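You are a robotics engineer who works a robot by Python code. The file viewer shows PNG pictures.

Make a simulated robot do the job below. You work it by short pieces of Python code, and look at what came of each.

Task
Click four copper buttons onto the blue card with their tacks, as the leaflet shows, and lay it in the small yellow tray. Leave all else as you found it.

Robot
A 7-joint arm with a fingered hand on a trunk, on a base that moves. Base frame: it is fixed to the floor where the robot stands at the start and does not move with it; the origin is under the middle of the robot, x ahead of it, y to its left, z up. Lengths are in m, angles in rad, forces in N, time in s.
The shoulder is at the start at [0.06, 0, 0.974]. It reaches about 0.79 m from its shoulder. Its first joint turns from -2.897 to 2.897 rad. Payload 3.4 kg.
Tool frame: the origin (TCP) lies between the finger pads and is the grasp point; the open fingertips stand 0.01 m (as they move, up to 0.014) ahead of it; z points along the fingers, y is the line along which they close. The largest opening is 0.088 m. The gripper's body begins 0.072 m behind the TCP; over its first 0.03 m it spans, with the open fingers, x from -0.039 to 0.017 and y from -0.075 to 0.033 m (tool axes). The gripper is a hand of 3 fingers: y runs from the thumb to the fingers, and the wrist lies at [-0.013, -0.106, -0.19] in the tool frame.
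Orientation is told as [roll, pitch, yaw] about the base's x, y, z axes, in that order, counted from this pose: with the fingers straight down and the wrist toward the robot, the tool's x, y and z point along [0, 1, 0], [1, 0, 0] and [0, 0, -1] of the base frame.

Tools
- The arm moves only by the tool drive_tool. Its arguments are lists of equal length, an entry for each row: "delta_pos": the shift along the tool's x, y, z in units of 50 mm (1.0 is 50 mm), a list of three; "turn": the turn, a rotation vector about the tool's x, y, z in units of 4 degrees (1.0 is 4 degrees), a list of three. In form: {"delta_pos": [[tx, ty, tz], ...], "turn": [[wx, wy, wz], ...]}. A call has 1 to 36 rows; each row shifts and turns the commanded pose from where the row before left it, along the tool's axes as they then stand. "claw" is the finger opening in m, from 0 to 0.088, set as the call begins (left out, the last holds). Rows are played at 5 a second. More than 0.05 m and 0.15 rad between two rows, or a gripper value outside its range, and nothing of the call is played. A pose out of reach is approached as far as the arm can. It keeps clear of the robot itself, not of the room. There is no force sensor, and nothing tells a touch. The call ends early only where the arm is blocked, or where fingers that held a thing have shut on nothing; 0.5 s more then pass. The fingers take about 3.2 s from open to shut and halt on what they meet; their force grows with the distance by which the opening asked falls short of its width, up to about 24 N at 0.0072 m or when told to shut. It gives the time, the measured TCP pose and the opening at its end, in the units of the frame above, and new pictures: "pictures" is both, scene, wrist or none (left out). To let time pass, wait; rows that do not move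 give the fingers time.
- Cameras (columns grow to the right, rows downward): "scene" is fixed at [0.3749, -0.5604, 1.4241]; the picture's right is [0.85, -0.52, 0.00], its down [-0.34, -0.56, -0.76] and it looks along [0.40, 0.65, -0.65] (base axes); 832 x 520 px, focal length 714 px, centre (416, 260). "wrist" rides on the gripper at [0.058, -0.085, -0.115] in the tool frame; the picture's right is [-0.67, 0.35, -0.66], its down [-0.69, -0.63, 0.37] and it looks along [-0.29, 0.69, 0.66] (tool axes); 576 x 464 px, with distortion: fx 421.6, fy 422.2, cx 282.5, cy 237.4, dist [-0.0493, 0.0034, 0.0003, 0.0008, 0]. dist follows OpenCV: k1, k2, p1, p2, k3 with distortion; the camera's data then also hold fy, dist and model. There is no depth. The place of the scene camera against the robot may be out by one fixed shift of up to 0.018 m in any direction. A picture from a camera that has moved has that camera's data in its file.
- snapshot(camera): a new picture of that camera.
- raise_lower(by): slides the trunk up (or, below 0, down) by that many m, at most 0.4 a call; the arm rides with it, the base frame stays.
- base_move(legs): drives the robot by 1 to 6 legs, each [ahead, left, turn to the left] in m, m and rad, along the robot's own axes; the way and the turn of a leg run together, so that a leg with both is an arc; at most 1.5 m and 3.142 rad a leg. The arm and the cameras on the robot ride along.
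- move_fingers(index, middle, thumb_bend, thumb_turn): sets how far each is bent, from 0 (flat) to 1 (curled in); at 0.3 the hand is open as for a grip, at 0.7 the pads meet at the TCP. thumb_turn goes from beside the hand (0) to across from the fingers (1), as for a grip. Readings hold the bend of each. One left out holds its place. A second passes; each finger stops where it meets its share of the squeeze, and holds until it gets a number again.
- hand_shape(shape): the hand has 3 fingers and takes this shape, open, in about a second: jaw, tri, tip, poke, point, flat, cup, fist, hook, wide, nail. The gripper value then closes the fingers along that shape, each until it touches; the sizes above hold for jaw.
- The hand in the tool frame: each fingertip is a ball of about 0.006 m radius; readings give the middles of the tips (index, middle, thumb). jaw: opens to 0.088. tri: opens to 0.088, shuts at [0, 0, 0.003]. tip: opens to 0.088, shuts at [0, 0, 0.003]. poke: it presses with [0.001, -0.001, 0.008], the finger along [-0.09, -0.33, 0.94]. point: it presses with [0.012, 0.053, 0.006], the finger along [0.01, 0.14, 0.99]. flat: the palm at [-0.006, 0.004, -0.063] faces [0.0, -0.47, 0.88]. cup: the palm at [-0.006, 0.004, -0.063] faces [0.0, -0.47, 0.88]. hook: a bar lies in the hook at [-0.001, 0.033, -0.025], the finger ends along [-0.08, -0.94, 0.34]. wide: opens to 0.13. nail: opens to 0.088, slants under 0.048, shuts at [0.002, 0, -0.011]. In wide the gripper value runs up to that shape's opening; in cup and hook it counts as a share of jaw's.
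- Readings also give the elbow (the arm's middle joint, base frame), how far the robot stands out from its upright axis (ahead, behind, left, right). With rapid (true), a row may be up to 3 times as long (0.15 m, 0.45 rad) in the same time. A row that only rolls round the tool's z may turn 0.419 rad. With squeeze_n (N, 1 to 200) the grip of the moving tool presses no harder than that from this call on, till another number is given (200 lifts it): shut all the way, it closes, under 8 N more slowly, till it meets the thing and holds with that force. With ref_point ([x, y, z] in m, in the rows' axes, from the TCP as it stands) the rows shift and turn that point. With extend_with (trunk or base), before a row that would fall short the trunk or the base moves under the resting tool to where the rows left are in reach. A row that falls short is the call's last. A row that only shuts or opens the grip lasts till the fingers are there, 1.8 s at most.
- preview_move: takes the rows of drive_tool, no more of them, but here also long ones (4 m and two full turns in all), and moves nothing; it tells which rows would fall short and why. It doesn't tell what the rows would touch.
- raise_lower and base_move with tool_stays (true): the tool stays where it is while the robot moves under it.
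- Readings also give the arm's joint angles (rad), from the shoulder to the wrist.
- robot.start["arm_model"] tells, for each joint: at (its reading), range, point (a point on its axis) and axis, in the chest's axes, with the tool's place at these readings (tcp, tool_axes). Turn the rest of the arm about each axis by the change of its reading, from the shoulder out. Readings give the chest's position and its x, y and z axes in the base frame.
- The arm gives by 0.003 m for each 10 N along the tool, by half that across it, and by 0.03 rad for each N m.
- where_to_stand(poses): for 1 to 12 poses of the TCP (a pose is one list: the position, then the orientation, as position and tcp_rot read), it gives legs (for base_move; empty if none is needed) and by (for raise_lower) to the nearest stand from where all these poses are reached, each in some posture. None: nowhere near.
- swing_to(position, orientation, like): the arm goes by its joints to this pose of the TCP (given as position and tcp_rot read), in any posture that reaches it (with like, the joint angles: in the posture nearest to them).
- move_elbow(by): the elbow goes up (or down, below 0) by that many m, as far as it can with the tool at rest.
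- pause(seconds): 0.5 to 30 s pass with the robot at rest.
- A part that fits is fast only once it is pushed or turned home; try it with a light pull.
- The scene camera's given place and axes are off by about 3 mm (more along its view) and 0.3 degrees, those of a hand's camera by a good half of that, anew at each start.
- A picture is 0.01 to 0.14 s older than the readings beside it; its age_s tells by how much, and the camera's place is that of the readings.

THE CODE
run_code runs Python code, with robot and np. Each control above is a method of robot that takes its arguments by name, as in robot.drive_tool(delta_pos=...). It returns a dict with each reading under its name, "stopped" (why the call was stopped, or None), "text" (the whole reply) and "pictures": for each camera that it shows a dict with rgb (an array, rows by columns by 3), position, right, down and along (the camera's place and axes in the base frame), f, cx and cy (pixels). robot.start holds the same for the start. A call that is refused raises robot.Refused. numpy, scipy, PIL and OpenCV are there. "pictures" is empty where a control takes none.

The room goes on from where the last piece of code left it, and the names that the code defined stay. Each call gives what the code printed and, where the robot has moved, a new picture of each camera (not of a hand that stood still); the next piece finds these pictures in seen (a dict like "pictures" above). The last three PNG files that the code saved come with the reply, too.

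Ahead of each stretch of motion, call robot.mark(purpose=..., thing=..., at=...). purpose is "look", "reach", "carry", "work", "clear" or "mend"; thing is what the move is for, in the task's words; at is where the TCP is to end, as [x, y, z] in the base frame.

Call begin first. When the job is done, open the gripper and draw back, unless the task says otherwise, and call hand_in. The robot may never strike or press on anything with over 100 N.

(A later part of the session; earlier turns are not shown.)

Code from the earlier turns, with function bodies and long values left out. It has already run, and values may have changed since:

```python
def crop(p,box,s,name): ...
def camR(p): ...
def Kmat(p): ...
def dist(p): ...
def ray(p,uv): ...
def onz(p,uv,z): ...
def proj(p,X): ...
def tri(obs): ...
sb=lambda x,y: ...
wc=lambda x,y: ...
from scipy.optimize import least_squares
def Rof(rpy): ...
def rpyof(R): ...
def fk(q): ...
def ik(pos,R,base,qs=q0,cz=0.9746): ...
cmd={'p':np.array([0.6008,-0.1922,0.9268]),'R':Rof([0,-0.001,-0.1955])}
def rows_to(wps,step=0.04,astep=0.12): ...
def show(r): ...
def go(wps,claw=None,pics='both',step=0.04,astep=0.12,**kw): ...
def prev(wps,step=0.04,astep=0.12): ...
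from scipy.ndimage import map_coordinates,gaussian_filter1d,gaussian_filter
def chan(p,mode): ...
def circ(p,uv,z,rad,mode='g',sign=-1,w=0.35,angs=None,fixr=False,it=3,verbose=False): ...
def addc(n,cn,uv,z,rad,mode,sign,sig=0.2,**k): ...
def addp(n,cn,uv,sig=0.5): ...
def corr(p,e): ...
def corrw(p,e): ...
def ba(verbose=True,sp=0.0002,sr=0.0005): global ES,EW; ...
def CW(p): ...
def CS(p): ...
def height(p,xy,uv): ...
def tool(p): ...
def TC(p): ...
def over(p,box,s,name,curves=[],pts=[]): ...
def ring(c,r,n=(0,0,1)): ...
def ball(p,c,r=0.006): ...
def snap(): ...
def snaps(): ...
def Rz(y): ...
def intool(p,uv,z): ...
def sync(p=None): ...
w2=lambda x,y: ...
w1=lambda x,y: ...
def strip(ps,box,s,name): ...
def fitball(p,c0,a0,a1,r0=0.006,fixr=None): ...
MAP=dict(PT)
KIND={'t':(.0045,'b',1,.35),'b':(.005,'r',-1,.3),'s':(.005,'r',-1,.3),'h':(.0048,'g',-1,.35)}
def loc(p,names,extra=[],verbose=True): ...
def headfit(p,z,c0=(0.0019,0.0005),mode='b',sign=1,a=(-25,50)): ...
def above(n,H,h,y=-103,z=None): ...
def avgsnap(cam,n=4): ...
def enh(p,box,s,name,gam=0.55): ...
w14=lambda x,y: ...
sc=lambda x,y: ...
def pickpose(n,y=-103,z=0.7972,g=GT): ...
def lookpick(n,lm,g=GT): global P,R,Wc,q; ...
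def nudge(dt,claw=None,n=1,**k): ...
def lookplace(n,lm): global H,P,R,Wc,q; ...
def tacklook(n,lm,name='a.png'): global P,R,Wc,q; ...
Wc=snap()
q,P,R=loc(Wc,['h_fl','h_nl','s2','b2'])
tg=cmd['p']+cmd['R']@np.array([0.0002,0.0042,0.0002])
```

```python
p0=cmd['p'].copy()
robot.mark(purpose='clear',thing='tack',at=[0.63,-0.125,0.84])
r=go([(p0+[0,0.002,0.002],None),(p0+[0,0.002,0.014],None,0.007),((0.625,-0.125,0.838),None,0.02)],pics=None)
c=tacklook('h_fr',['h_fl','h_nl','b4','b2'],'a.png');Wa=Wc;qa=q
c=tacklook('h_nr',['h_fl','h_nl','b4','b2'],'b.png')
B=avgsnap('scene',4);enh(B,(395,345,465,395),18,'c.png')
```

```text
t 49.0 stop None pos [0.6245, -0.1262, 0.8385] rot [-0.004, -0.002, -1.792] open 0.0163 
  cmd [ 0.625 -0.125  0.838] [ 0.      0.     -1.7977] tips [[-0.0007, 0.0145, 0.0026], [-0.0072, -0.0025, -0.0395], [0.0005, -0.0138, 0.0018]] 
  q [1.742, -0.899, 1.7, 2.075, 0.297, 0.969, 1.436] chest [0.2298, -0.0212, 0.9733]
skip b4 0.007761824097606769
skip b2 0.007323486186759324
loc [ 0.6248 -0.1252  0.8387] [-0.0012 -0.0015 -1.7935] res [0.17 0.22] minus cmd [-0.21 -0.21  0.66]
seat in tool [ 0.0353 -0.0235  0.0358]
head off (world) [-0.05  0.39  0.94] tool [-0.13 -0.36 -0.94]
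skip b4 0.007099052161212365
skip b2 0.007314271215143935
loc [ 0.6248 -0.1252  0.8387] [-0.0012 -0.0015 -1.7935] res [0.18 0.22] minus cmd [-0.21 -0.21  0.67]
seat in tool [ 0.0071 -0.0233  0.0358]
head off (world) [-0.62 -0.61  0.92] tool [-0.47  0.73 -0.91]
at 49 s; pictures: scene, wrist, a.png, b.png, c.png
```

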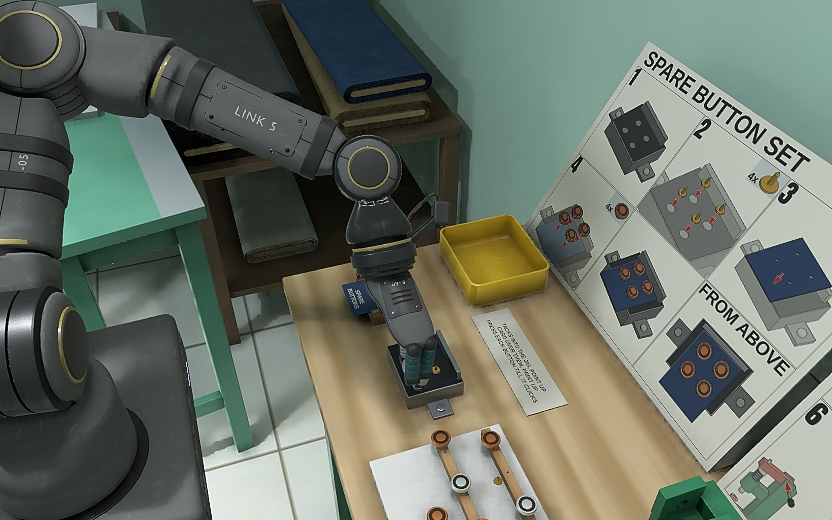

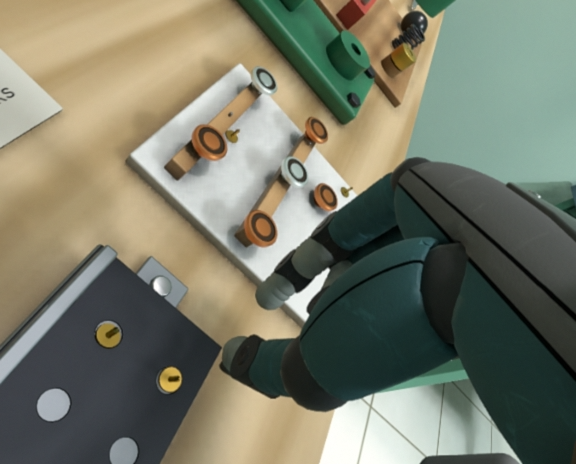

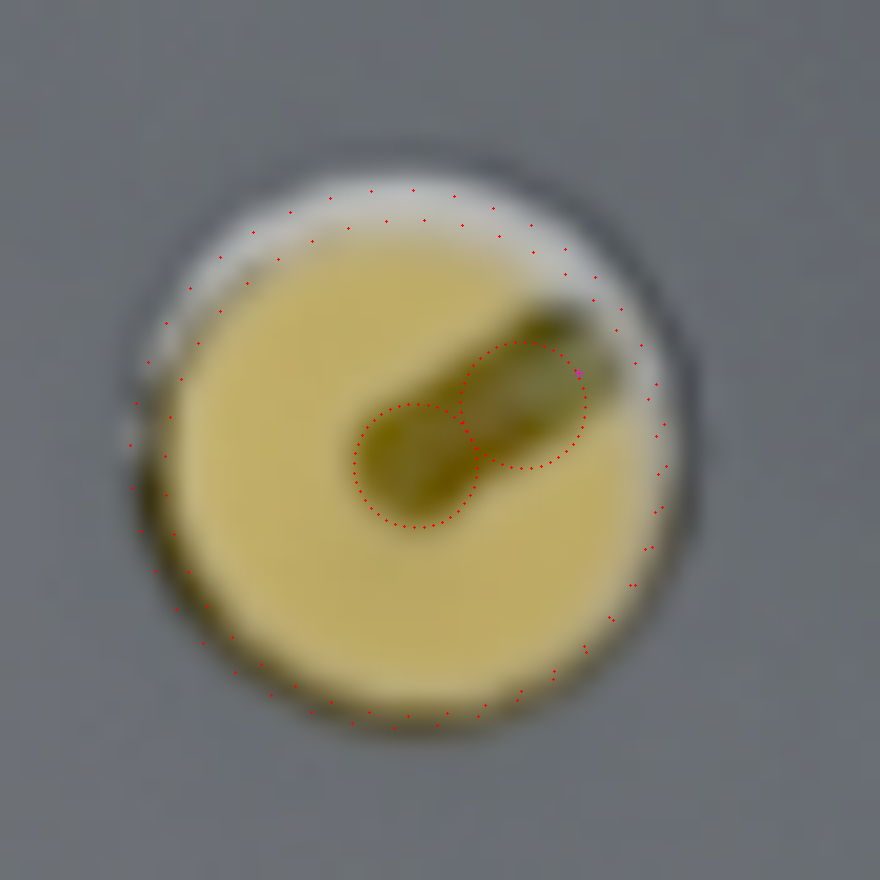

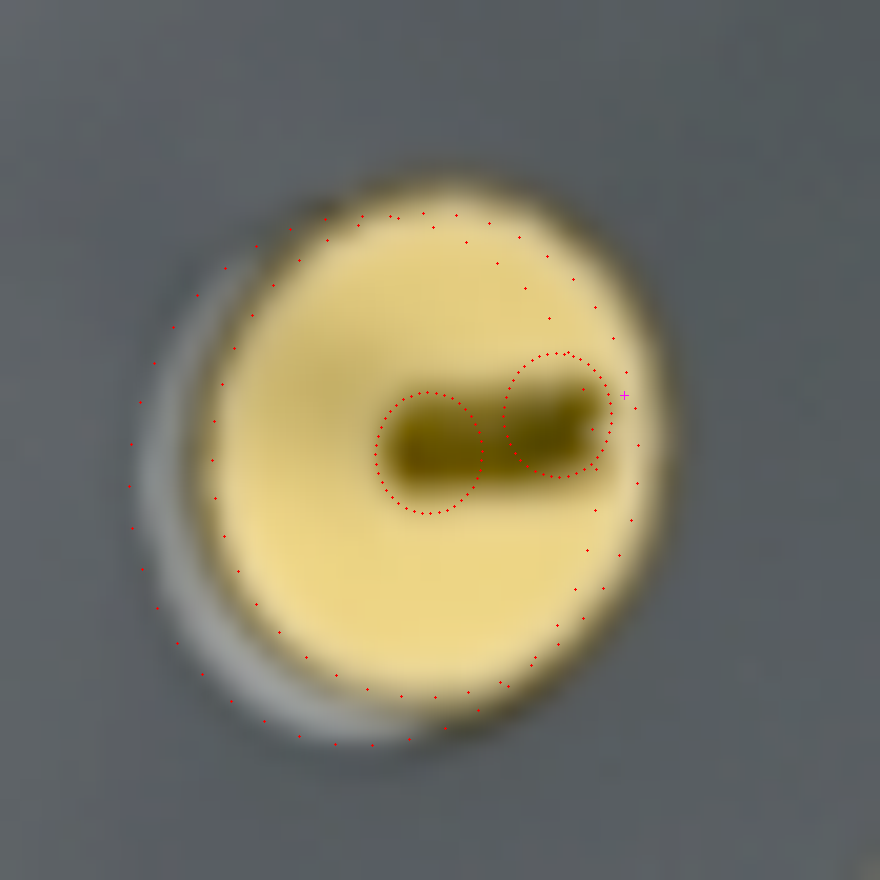

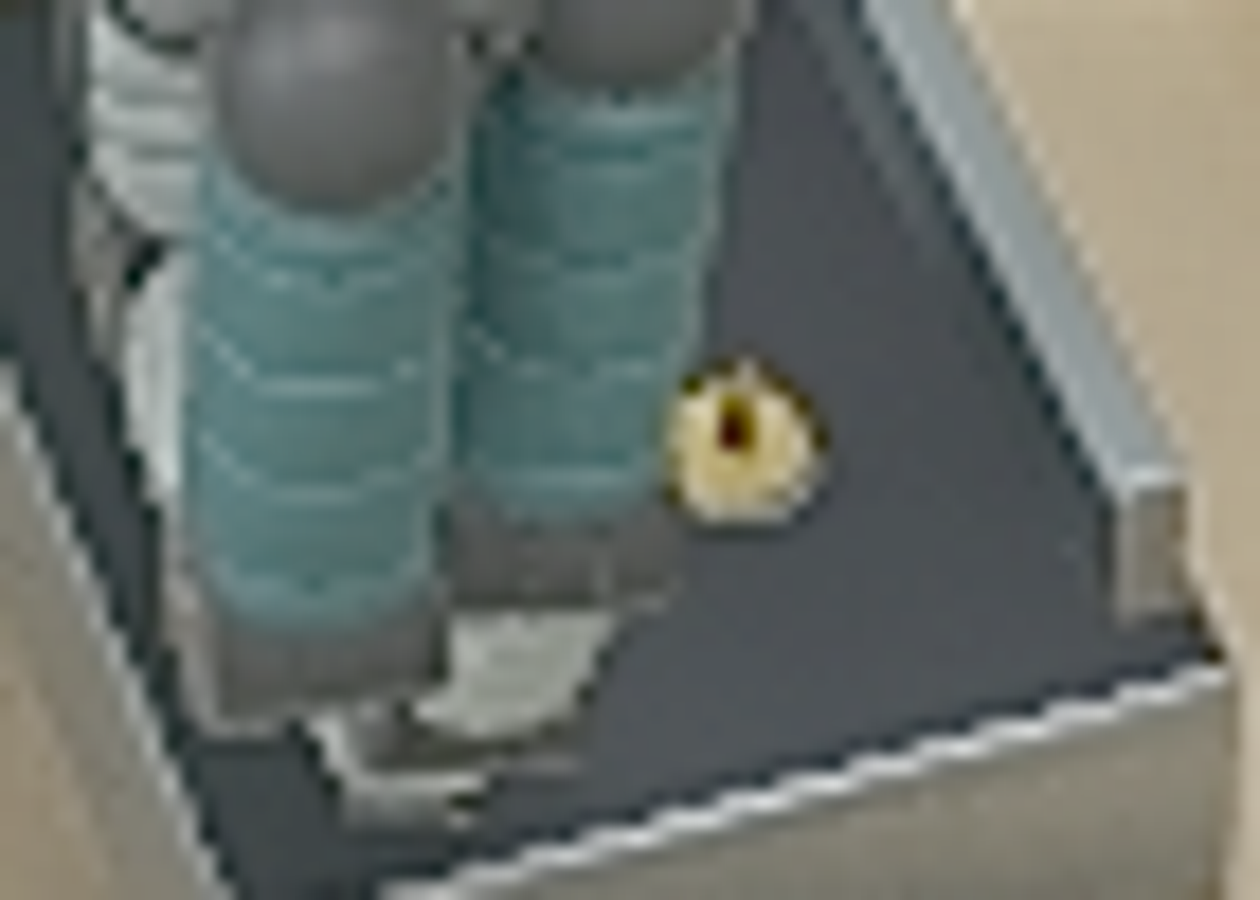

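```python
def seed(c,n):
    rad,mode,sg,w=KIND[n[0]];I=chan(c,mode);a=proj(c,ring(MAP[n],rad*.78));b=proj(c,ring(MAP[n],rad*1.22));best=None
    for dx in range(-6,7):
        for dy in range(-6,7):
            v=sg*np.median(map_coordinates(I,[b[:,1]+dy,b[:,0]+dx],order=1)-map_coordinates(I,[a[:,1]+dy,a[:,0]+dx],order=1))
            v+=sg*np.mean(map_coordinates(I,[b[:,1]+dy,b[:,0]+dx],order=1)-map_coordinates(I,[a[:,1]+dy,a[:,0]+dx],order=1))
            if best is None or v>best[0]:best=(v,dx,dy)
    return proj(c,MAP[n])+best[1:]
def loc(p,names,extra=[],verbose=True):
    c=CW(p);uv=[];X=[]
    for n in names:
        rad,mode,sg,w=KIND[n[0]]
        try:u,_,rr=circ(c,seed(c,n),MAP[n][2],rad,mode,sg,w=w,it=2)
        except Exception as e:print('fail',n);continue
        if abs(rr-rad)<.0005:uv.append(u);X.append(MAP[n])
        else:print('skip',n,rr)
    for x,u in extra:X.append(x);uv.append(u)
    X=np.array(X);uv=np.array(uv)
    s=least_squares(lambda e:np.r_[(proj(corrw(c,e),X).reshape(-1,2)-uv).ravel()/.2,e[:3]/.0005,e[3:]/.0015],np.zeros(6),x_scale=1e-3,loss='soft_l1',f_scale=2)
    q=corrw(c,s.x);t=TC(p);R=camR(q)@camR(t).T;P=q['position']-R@t['position']
    if verbose:print('loc',P,rpyof(R),'res',(np.linalg.norm(s.fun[:-6].reshape(-1,2),axis=1)*.2).round(2),'minus cmd',((P-cmd['p'])*1e3).round(2))
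    return q,P,R
qa,P,R=loc(Wa,['h_fl','h_nl','b4','b2','b1','s1']);WA1=Wa
GT=np.array([0.0014,0.0006])
tgt=pickpose('t4',z=0.7982,g=GT)
robot.mark(purpose='reach',thing='tack',at=tgt.tolist())
r=go([(tgt+[0.003,0.006,0.033],None,0.035),(tgt+[0,0,0.009],None,0.012),(tgt,None,0.003),(tgt,None)],claw=0.012,pics=None)
x=lookpick('t4',['b3','s1','b4','s2','t3'],GT)
```

```text
loc [ 0.6246 -0.1254  0.8378] [-0.0013 -0.0004 -1.7924] res [0.05 0.04 0.14 0.09 0.24 0.17] minus cmd [-0.38 -0.39 -0.15]
t 51.6 stop None pos [0.5493, -0.288, 0.7984] rot [-0.006, -0.002, -1.794] open 0.0135 
  cmd [ 0.5482 -0.2851  0.7982] [ 0.      0.     -1.7977] tips [[0.0002, 0.0113, 0.0024], [-0.0075, -0.0031, -0.039], [-0.0003, -0.0123, 0.0021]] 
  q [2.25, -0.777, 1.808, 2.255, 0.269, 0.485, 1.091] chest [0.2299, -0.0216, 0.9733]
fail t3
loc [ 0.5479 -0.2872  0.7994] [-0.0059 -0.0006 -1.7941] res [0.12 0.04 0.12 0.06] minus cmd [-0.37 -2.1   1.15]
tack in tool [ 0.0014 -0.0015  0.0108]
at 52 s; pictures: scene, wrist, a.png
```

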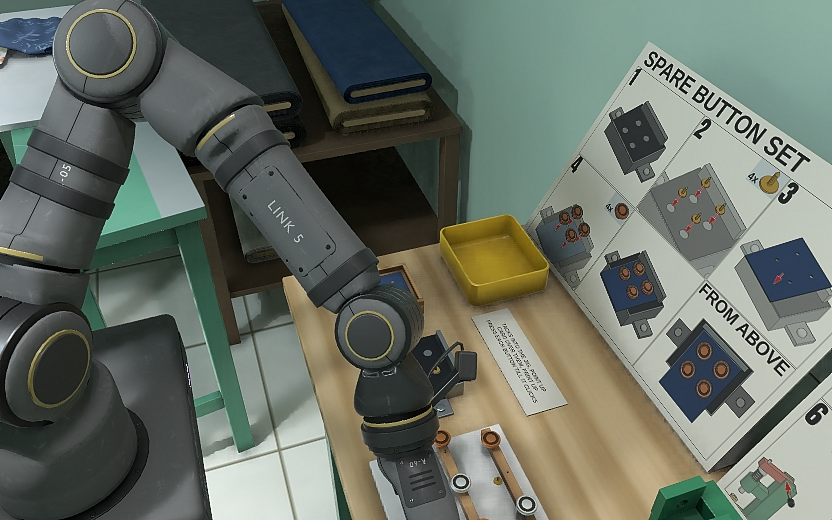

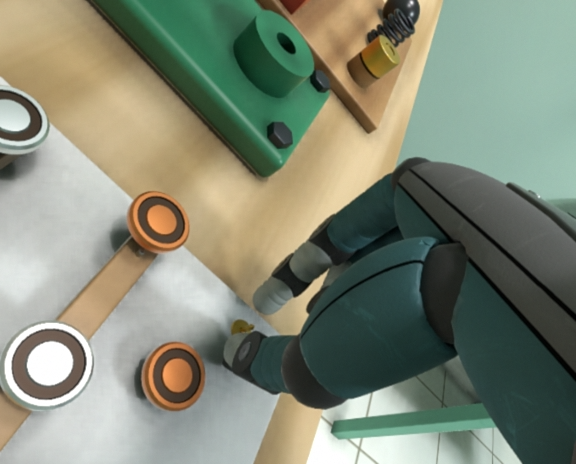

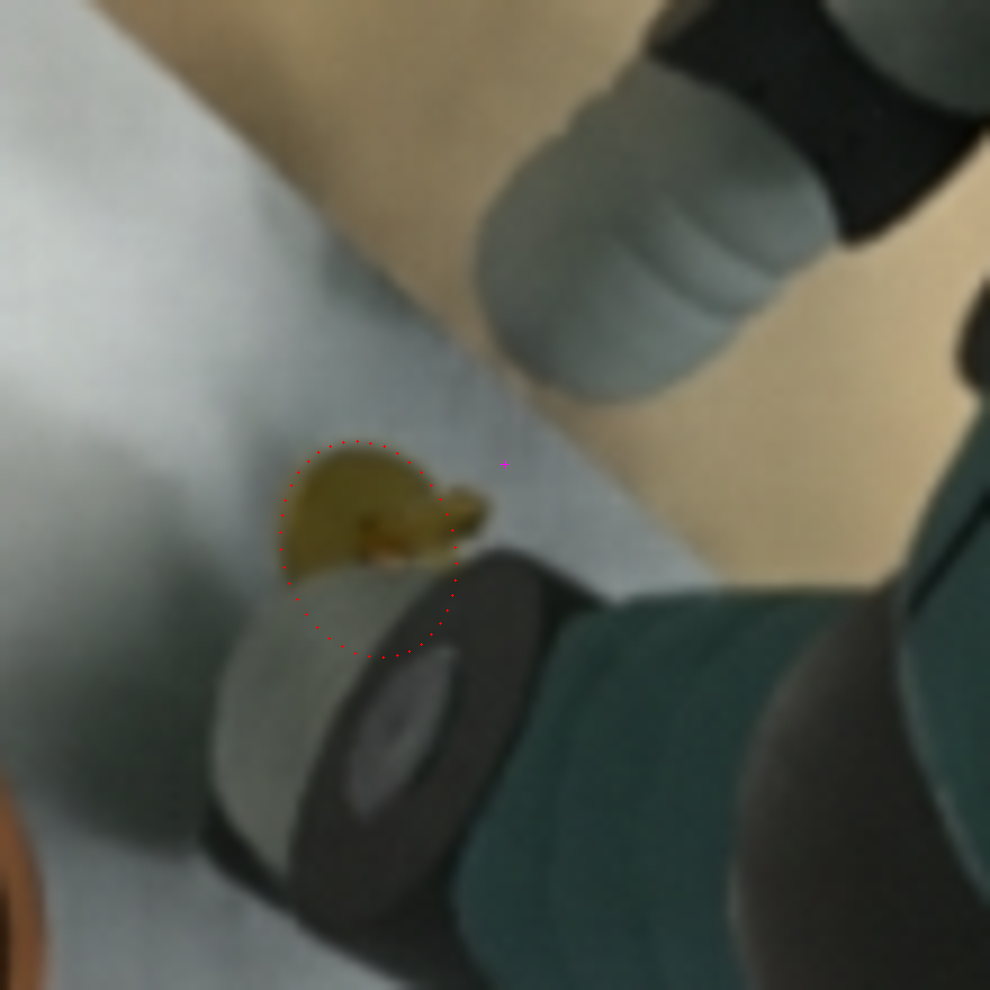

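```python
LM4=['b3','s1','b4','s2']
r=nudge([0,-0.002,0.0005])
x=lookpick('t4',LM4,GT)
r=nudge([x[0]-GT[0],x[1]-GT[1],0],claw=0.0045);print(r['bend'])
x=lookpick('t4',LM4,GT)
```

```text
t 52.1 stop None pos [0.5503, -0.2861, 0.7977] rot [-0.006, -0.002, -1.794] open 0.0136 
  cmd [ 0.5487 -0.2831  0.7977] [ 0.      0.     -1.7977] tips [[0.0002, 0.0113, 0.0024], [-0.0075, -0.0031, -0.039], [-0.0003, -0.0123, 0.0021]] 
  q [2.243, -0.782, 1.812, 2.255, 0.272, 0.487, 1.098] chest [0.2298, -0.0215, 0.9733]
loc [ 0.5488 -0.2854  0.7979] [-0.0056 -0.0013 -1.7943] res [0.14 0.02 0.13 0.1 ] minus cmd [ 0.15 -2.25  0.18]
tack in tool [0.0008 0.0004 0.0093]
t 57.2 stop None pos [0.5502, -0.2859, 0.798] rot [-0.006, -0.004, -1.794] open 0.0116 
  cmd [ 0.5481 -0.2828  0.7977] [ 0.      0.     -1.7977] tips [[0.0, 0.0104, 0.0032], [-0.0078, -0.0029, -0.0414], [0.0, -0.0095, 0.0015]] 
  q [2.241, -0.782, 1.81, 2.257, 0.272, 0.487, 1.098] chest [0.2298, -0.0216, 0.9733]
[0.64, 0.95, 0.64, 1.0]
loc [ 0.5488 -0.2849  0.7981] [-0.0053 -0.0016 -1.7942] res [0.1  0.03 0.11 0.09] minus cmd [ 0.69 -2.03  0.38]
tack in tool [0.0009 0.0009 0.0095]
at 58 s; pictures: scene, wrist, a.png
```

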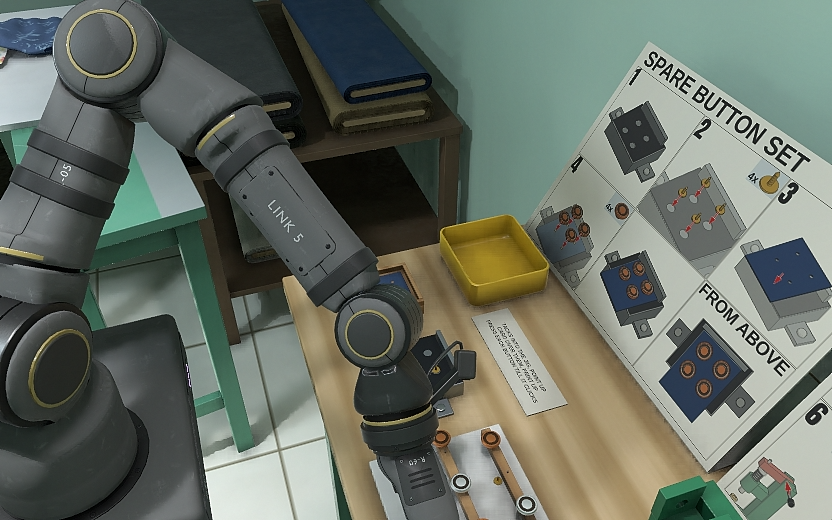

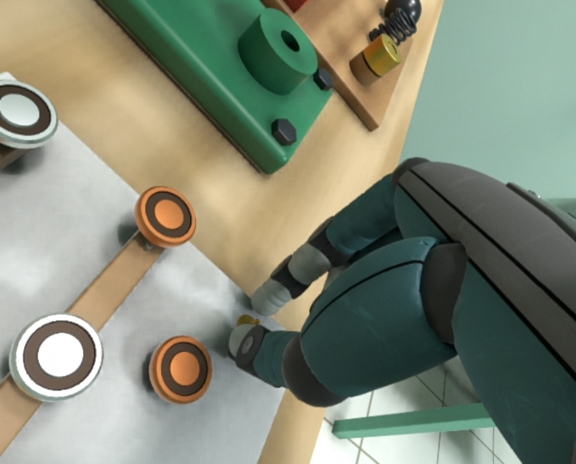

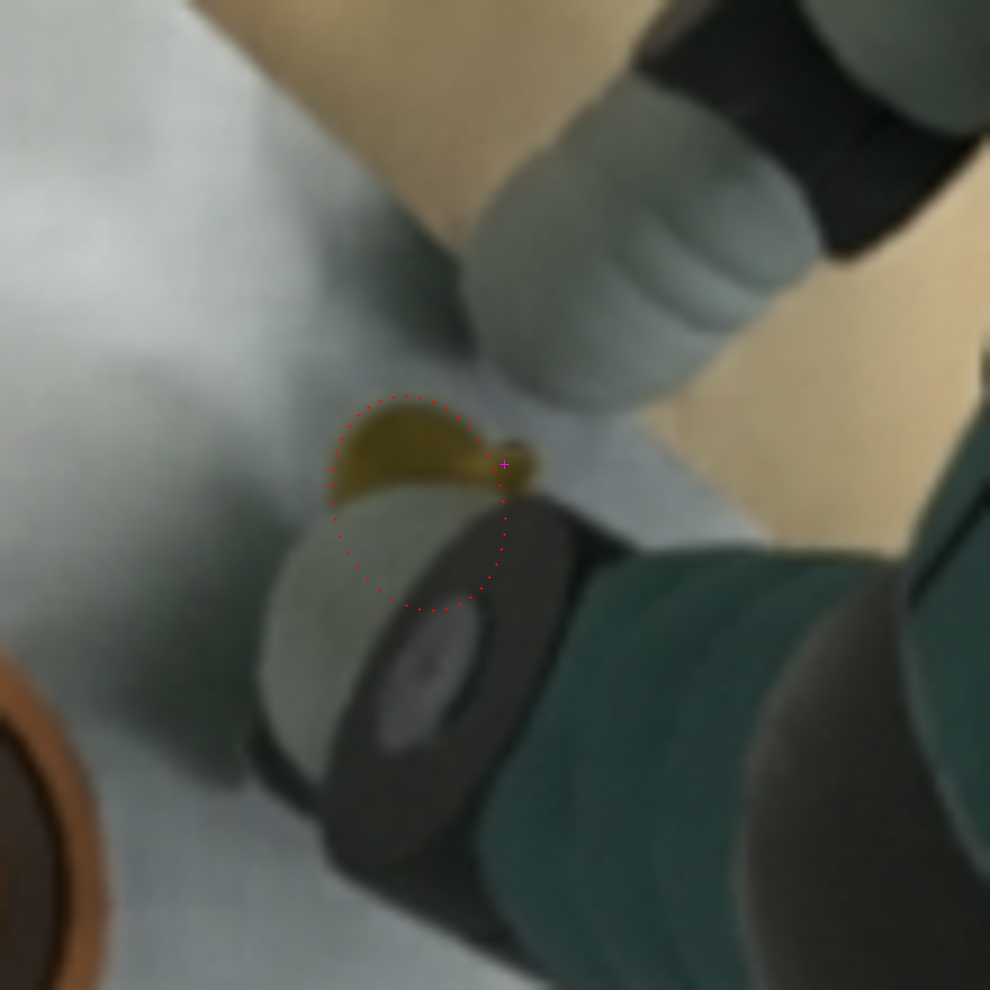

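```python
r=nudge([-0.0004,0,-0.0009],n=2);print(r['bend'])
x=lookpick('t4',LM4,GT)
```

```text
t 61.0 stop None pos [0.5489, -0.2848, 0.7992] rot [-0.006, -0.002, -1.794] open 0.0093 
  cmd [ 0.5477 -0.2827  0.7986] [ 0.      0.     -1.7977] tips [[0.001, 0.0082, 0.0033], [-0.0081, -0.0027, -0.0413], [0.0001, -0.0095, 0.0017]] 
  q [2.236, -0.78, 1.805, 2.258, 0.271, 0.49, 1.098] chest [0.2298, -0.0215, 0.9733]
[0.67, 0.94, 0.65, 1.0]
loc [ 0.5487 -0.2843  0.799 ] [-0.0053 -0.0001 -1.7941] res [0.11 0.04 0.13 0.11] minus cmd [ 0.91 -1.52  0.36]
tack in tool [0.0012 0.0015 0.0104]
at 61 s; pictures: scene, wrist, a.png
```

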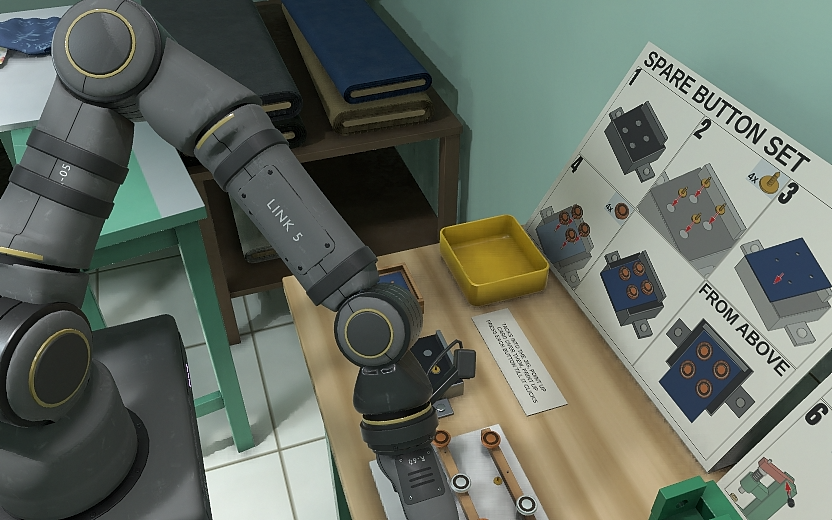

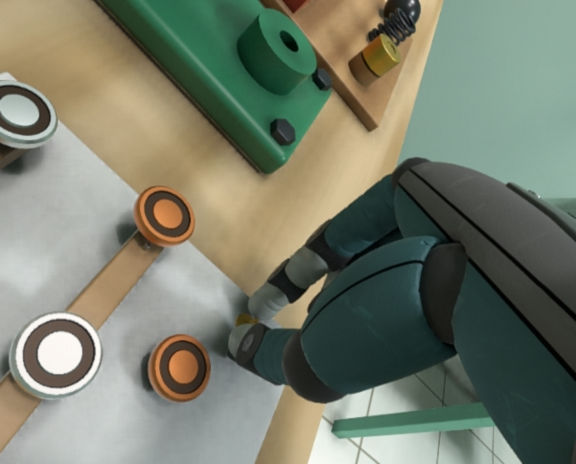

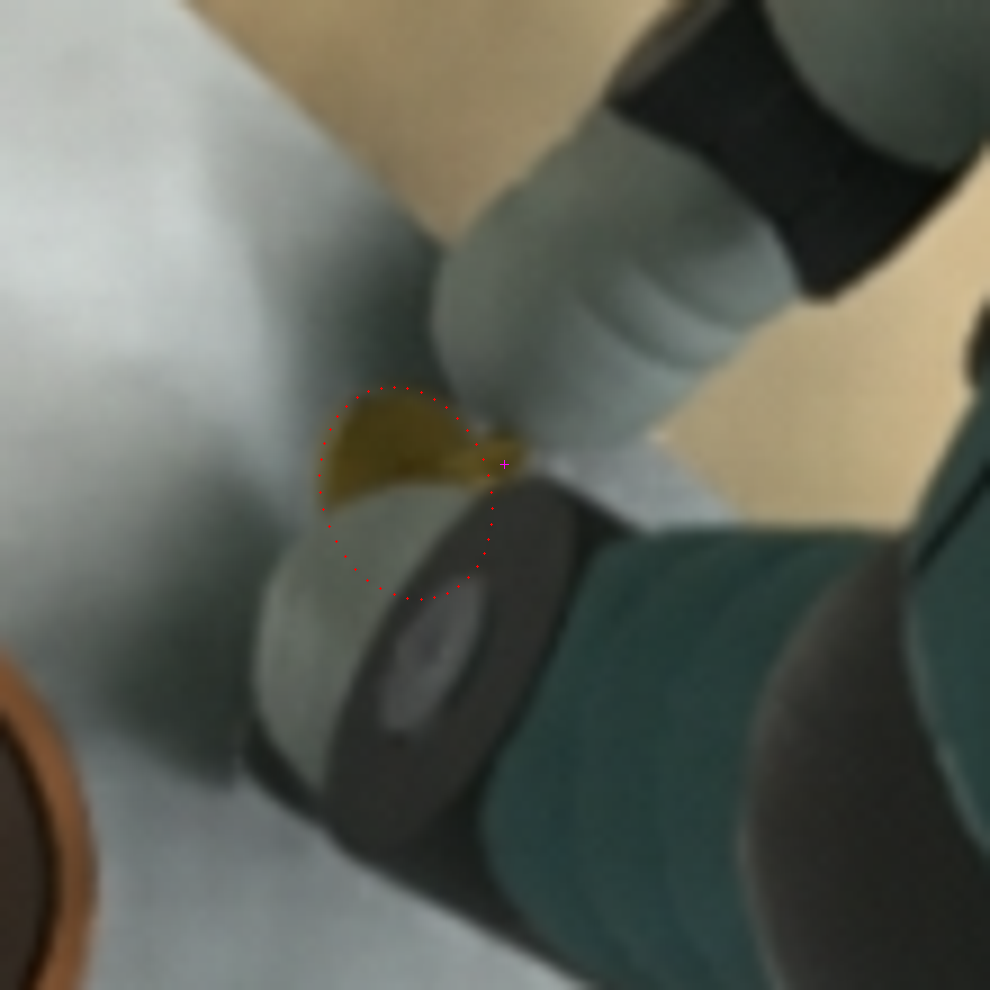

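```python
r=robot.move_fingers(thumb_bend=0.72);show(r);print(r['bend'])
Wa=snap();q,P,R=loc(Wa,LM4);hz=(R.T@(MAP['t4']-P))[2]
H0=headfit(Wa,hz,c0=(.0013,.002),mode='y',sign=-1)
strip([Wc,Wa],(205,285,285,365),9,'a.png')
```

```text
t 62.2 stop None pos [0.5489, -0.2849, 0.7993] rot [-0.006, -0.002, -1.794] open 0.0 
  cmd [ 0.5477 -0.2827  0.7986] [ 0.      0.     -1.7977] tips [[0.0005, 0.0066, 0.003], [-0.0073, -0.0028, -0.0411], [0.0002, -0.0064, 0.0019]] 
  q [2.236, -0.78, 1.805, 2.258, 0.271, 0.49, 1.098] chest [0.2298, -0.0215, 0.9733]
[0.7, 0.94, 0.68, 1.0]
loc [ 0.5487 -0.2843  0.799 ] [-0.0053 -0.0003 -1.7942] res [0.12 0.05 0.14 0.12] minus cmd [ 0.94 -1.56  0.39]
   c [ 0.0013 -0.0004  0.0104] r 4.5 n 24 mad 0.04
at 62 s; pictures: scene, wrist, a.png
```

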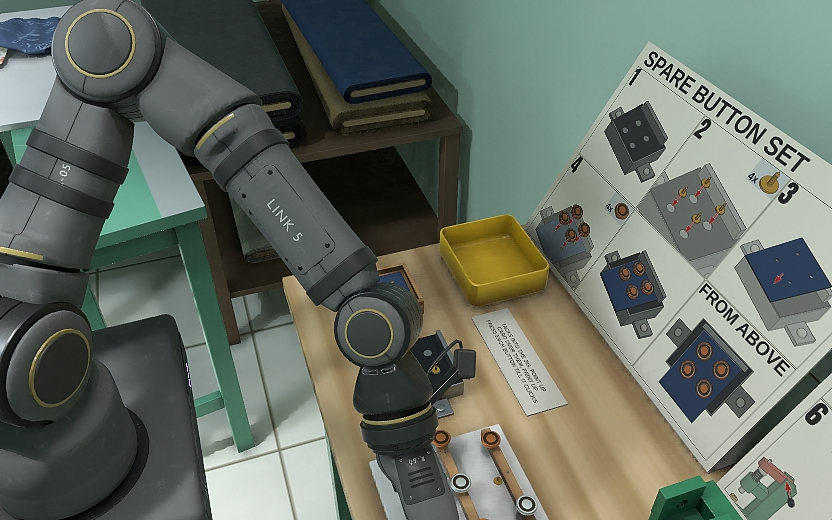

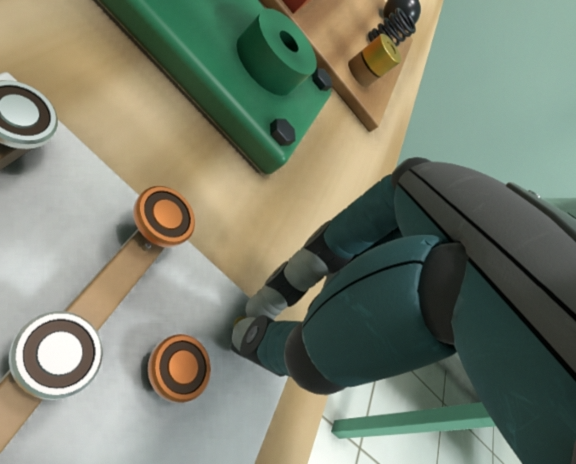

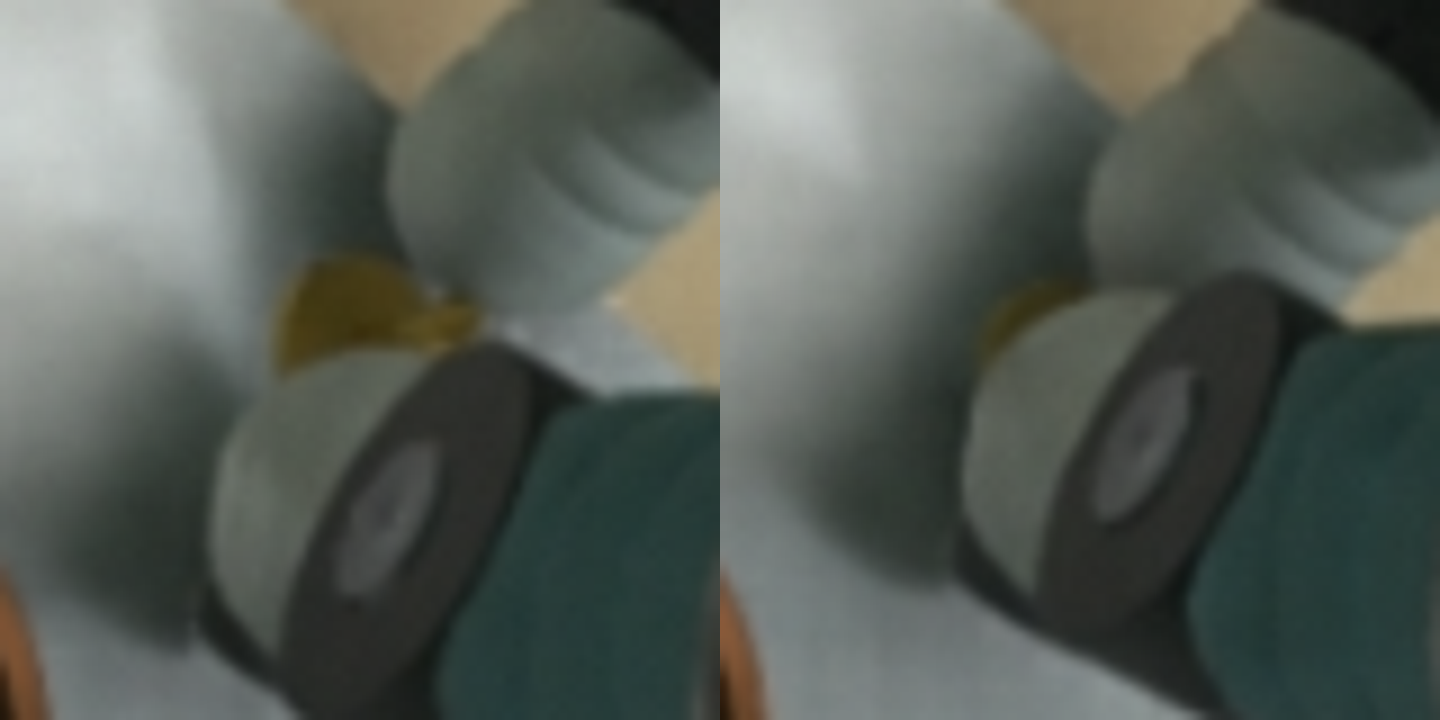

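```python
robot.mark(purpose='carry',thing='tack',at=above('h_nl',H0,0).tolist())
p0=cmd['p'].copy()
r=go([(p0+[0,0,0.003],None,0.003),(p0+[0,0.002,0.012],None,0.005)],pics=None);print(r['shape'],r['bend'])
Wc=snap();strip([Wa,Wc],(205,285,285,365),9,'a.png');H=headfit(Wc,hz,c0=H0[:2])
```

```text
t 63.3 stop None pos [0.5478, -0.2845, 0.8108] rot [-0.006, -0.002, -1.794] open 0.0 
  cmd [ 0.5477 -0.2807  0.8106] [ 0.      0.     -1.7977] tips [[0.0005, 0.0066, 0.003], [-0.0073, -0.0028, -0.0411], [-0.0009, -0.0047, 0.0016]] 
  q [2.196, -0.747, 1.761, 2.258, 0.218, 0.52, 1.122] chest [0.2298, -0.0215, 0.9731]
fingers [0.7, 0.94, 0.72, 1.0]
   c [-0.0004  0.0013  0.0104] r 4.5 n 21 mad 0.074
at 63 s; pictures: scene, wrist, a.png
```

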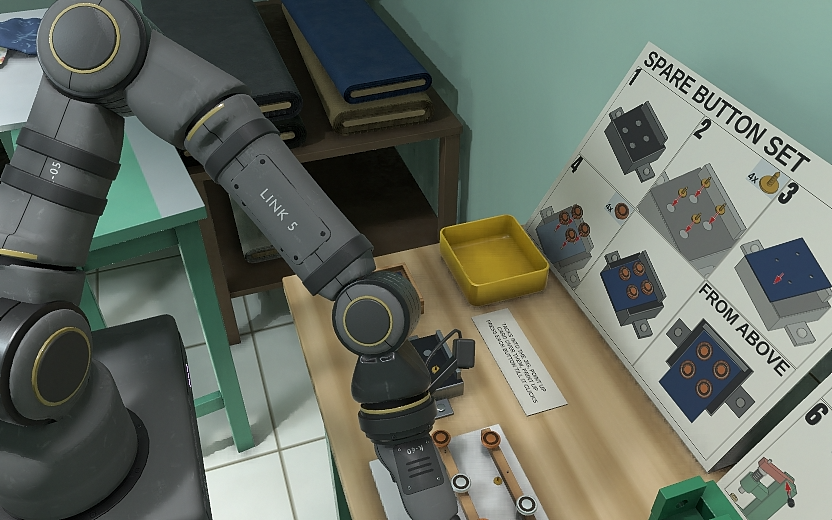

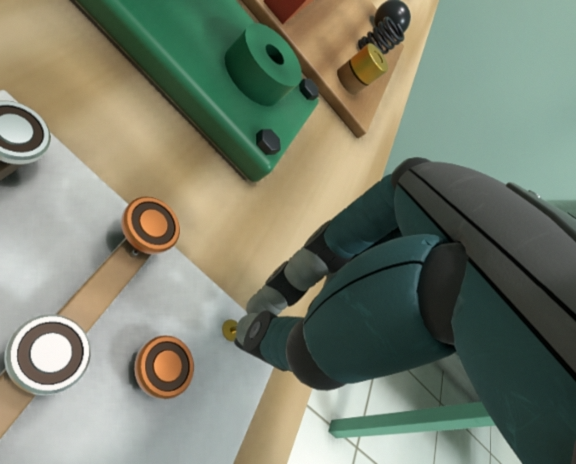

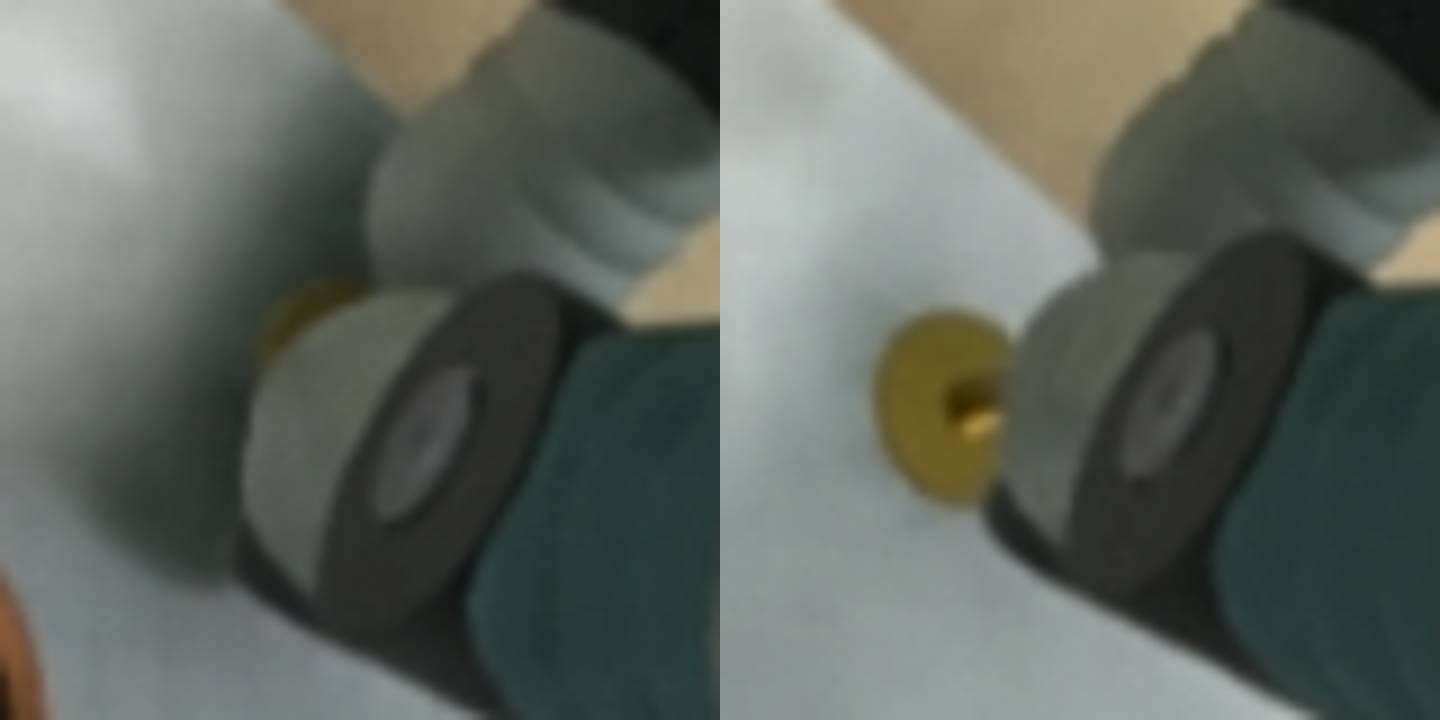

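```python
q,P,R=loc(Wc,LM4)
u,c,_=circ(q,(231,330),MAP['t4'][2],.0045,'b',1,angs=np.radians(np.linspace(-110,100,50)),fixr=True,verbose=True);MAP['t4']=c
GT=np.array([0.0016,0.0002])
tgt=pickpose('t4',z=0.7981,g=GT)
robot.mark(purpose='mend',thing='tack',at=tgt.tolist())
dv=tgt-P;p0=cmd['p'].copy()
r=go([(p0+[dv[0],dv[1],-0.002],None),(p0+[dv[0],dv[1],-0.003],None),(p0+dv+[0,0,.004],None,0.002)],claw=0.0045,pics=None)
x=lookpick('t4',LM4,GT)
```

```text
loc [ 0.5487 -0.282   0.8108] [-0.0068 -0.0008 -1.7938] res [0.07 0.03 0.14 0.06] minus cmd [ 0.99 -1.22  0.25]
   c [ 0.5478 -0.2849  0.7885] r 4.5 n 50 mad 0.05
t 64.7 stop None pos [0.5472, -0.2857, 0.8017] rot [-0.003, -0.002, -1.794] open 0.0031 
  cmd [ 0.5453 -0.2832  0.8019] [ 0.      0.     -1.7977] tips [[0.0007, 0.0084, 0.0037], [-0.0071, -0.0032, -0.0395], [0.0002, -0.0078, 0.0025]] 
  q [2.231, -0.756, 1.796, 2.264, 0.232, 0.49, 1.119] chest [0.2298, -0.0215, 0.9731]
loc [ 0.5464 -0.285   0.8026] [-0.0053 -0.0019 -1.7949] res [0.16 0.04 0.2  0.1 ] minus cmd [ 1.04 -1.83  0.72]
tack in tool [ 0.0015 -0.0004  0.014 ]
at 65 s; pictures: scene, wrist, a.png
```

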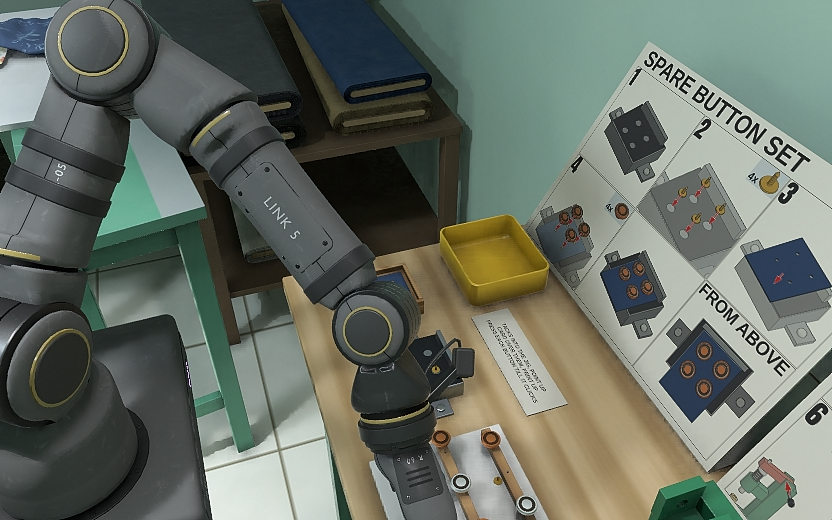

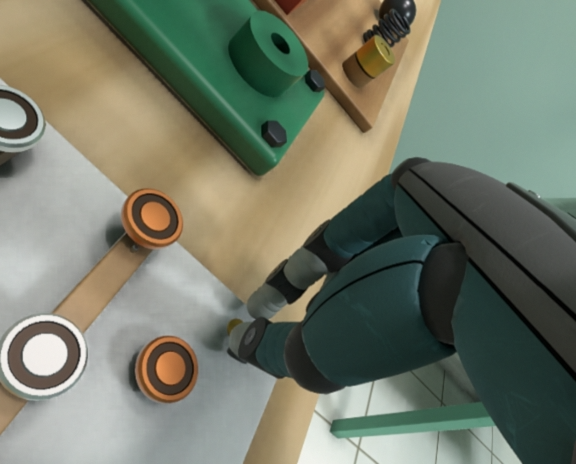

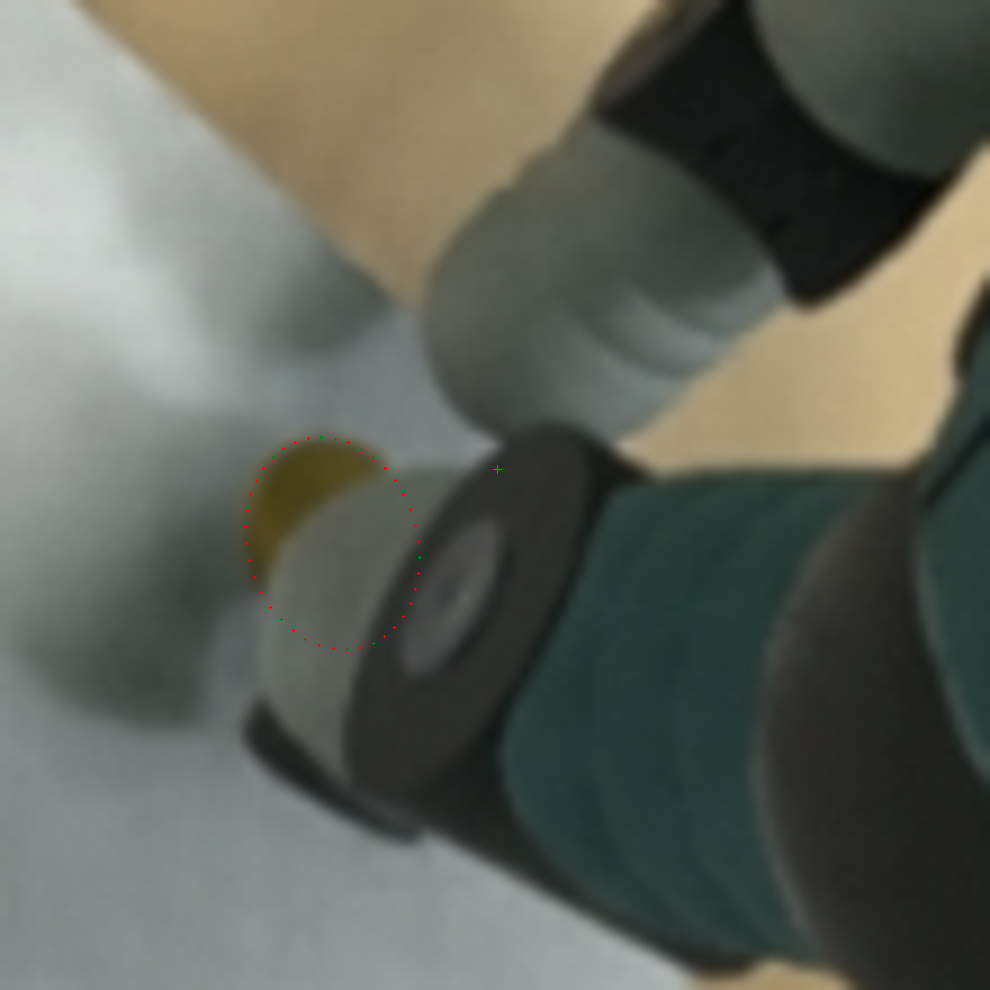

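```python
tg=cmd['p']+cmd['R']@np.array([0,-0.0008,0.0047])
r=go([(tg,None,0.0016)],pics=None)
x=lookpick('t4',LM4,GT)
if abs(x[0]-.0015)<.0007 and x[2]<.0098:
    r=robot.move_fingers(thumb_bend=0.712);show(r);print(r['bend'])
    Wa=snap();q,P,R=loc(Wa,LM4);hz=(R.T@(MAP['t4']-P))[2]
    H0=headfit(Wa,hz,c0=(x[0],.001),mode='y',sign=-1)
    strip([Wc,Wa],(205,285,285,365),9,'a.png')
```

```text
t 66.1 stop None pos [0.5474, -0.2856, 0.7984] rot [-0.005, -0.003, -1.794] open 0.0031 
  cmd [ 0.5455 -0.2824  0.7972] [ 0.      0.     -1.7977] tips [[0.0007, 0.0084, 0.0037], [-0.0071, -0.0032, -0.0395], [0.0002, -0.0078, 0.0025]] 
  q [2.236, -0.763, 1.81, 2.269, 0.239, 0.478, 1.124] chest [0.2298, -0.0215, 0.9731]
loc [ 0.546  -0.2839  0.7982] [-0.005  -0.0011 -1.7941] res [0.12 0.06 0.1  0.11] minus cmd [ 0.46 -1.51  1.05]
tack in tool [0.0021 0.0006 0.0097]
t 67.5 stop None pos [0.5475, -0.2852, 0.7984] rot [-0.003, -0.003, -1.794] open 0.0 
  cmd [ 0.5455 -0.2824  0.7972] [ 0.      0.     -1.7977] tips [[0.0007, 0.0084, 0.0037], [-0.0071, -0.0032, -0.0395], [0.0004, -0.0048, 0.0013]] 
  q [2.234, -0.763, 1.808, 2.271, 0.239, 0.478, 1.124] chest [0.2298, -0.0214, 0.9731]
[0.67, 0.93, 0.7, 1.0]
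loc [ 0.5461 -0.2836  0.7982] [-0.0042 -0.0019 -1.7939] res [0.12 0.06 0.1  0.1 ] minus cmd [ 0.61 -1.19  1.01]
   c [0.0022 0.0014 0.0096] r 4.5 n 24 mad 0.039
at 68 s; pictures: scene, wrist, a.png
```

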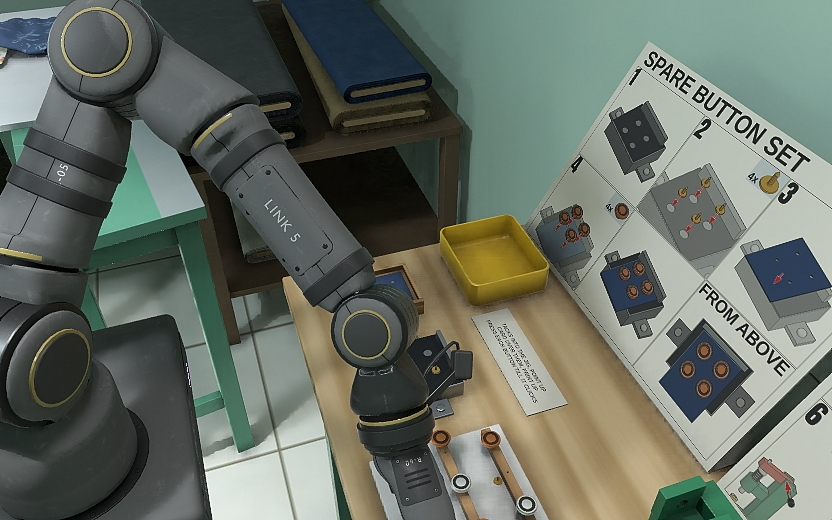

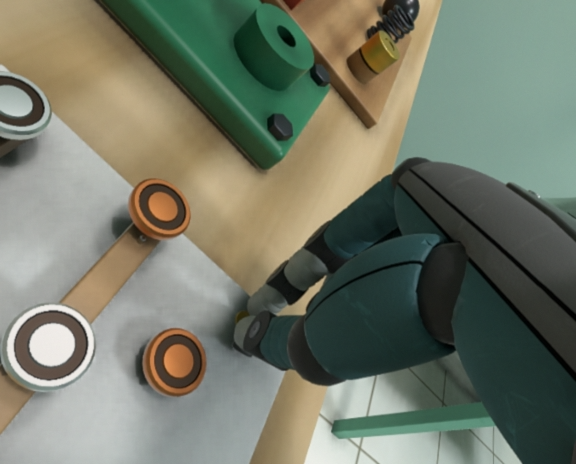

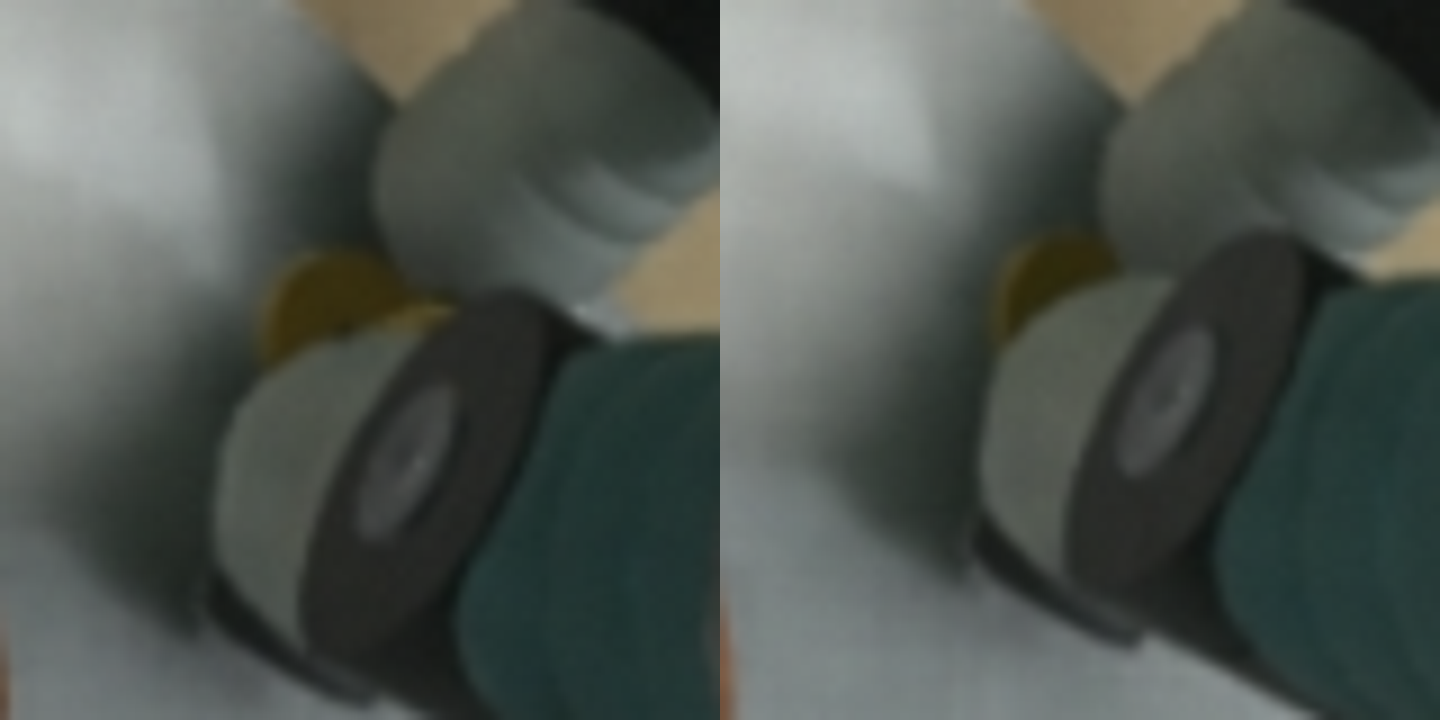

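```python
robot.mark(purpose='carry',thing='tack',at=above('h_nl',H0,0).tolist())
p0=cmd['p'].copy()
r=go([(p0+[0,0,0.003],None,0.003),(p0+[0,0.001,0.012],None,0.005)],pics=None);print(r['shape'],r['bend'])
Wc=snap();strip([Wa,Wc],(205,285,285,365),9,'b.png');H=headfit(Wc,hz,c0=H0[:2])
def held(p):
    Y=chan(p,'y');a=Y[312:317,238:245].mean();b=Y[324:334,222:230].mean();print('yellow',a,b);return a>20 and b<15
if held(Wc):
    tgt=above('h_nl',H,0.0025)
    r=go([(cmd['p']+[0.002,0.006,0.016],None,0.01),((0.6,-0.17,0.832),None,0.03),(tgt+[-0.002,-0.004,0.015],None,0.03),(tgt+[0,0,0.005],None,0.01),(tgt,None,0.003),(tgt,None)],pics=None)
    x=lookplace('h_nl',['h_fl','b1','b2','s1'])
```

```text
t 68.9 stop None pos [0.5464, -0.283, 0.809] rot [-0.005, -0.001, -1.794] open 0.0 
  cmd [ 0.5455 -0.2814  0.8092] [ 0.      0.     -1.7977] tips [[0.0007, 0.0084, 0.0037], [-0.0071, -0.0032, -0.0395], [0.0002, -0.0064, 0.0019]] 
  q [2.201, -0.747, 1.763, 2.265, 0.223, 0.511, 1.117] chest [0.2298, -0.0215, 0.9731]
fingers [0.66, 0.93, 0.71, 1.0]
   c [0.0031 0.     0.0096] r 4.5 n 19 mad 0.274
yellow -1.5714285714285714 62.5125
at 69 s; pictures: scene, wrist, b.png
```

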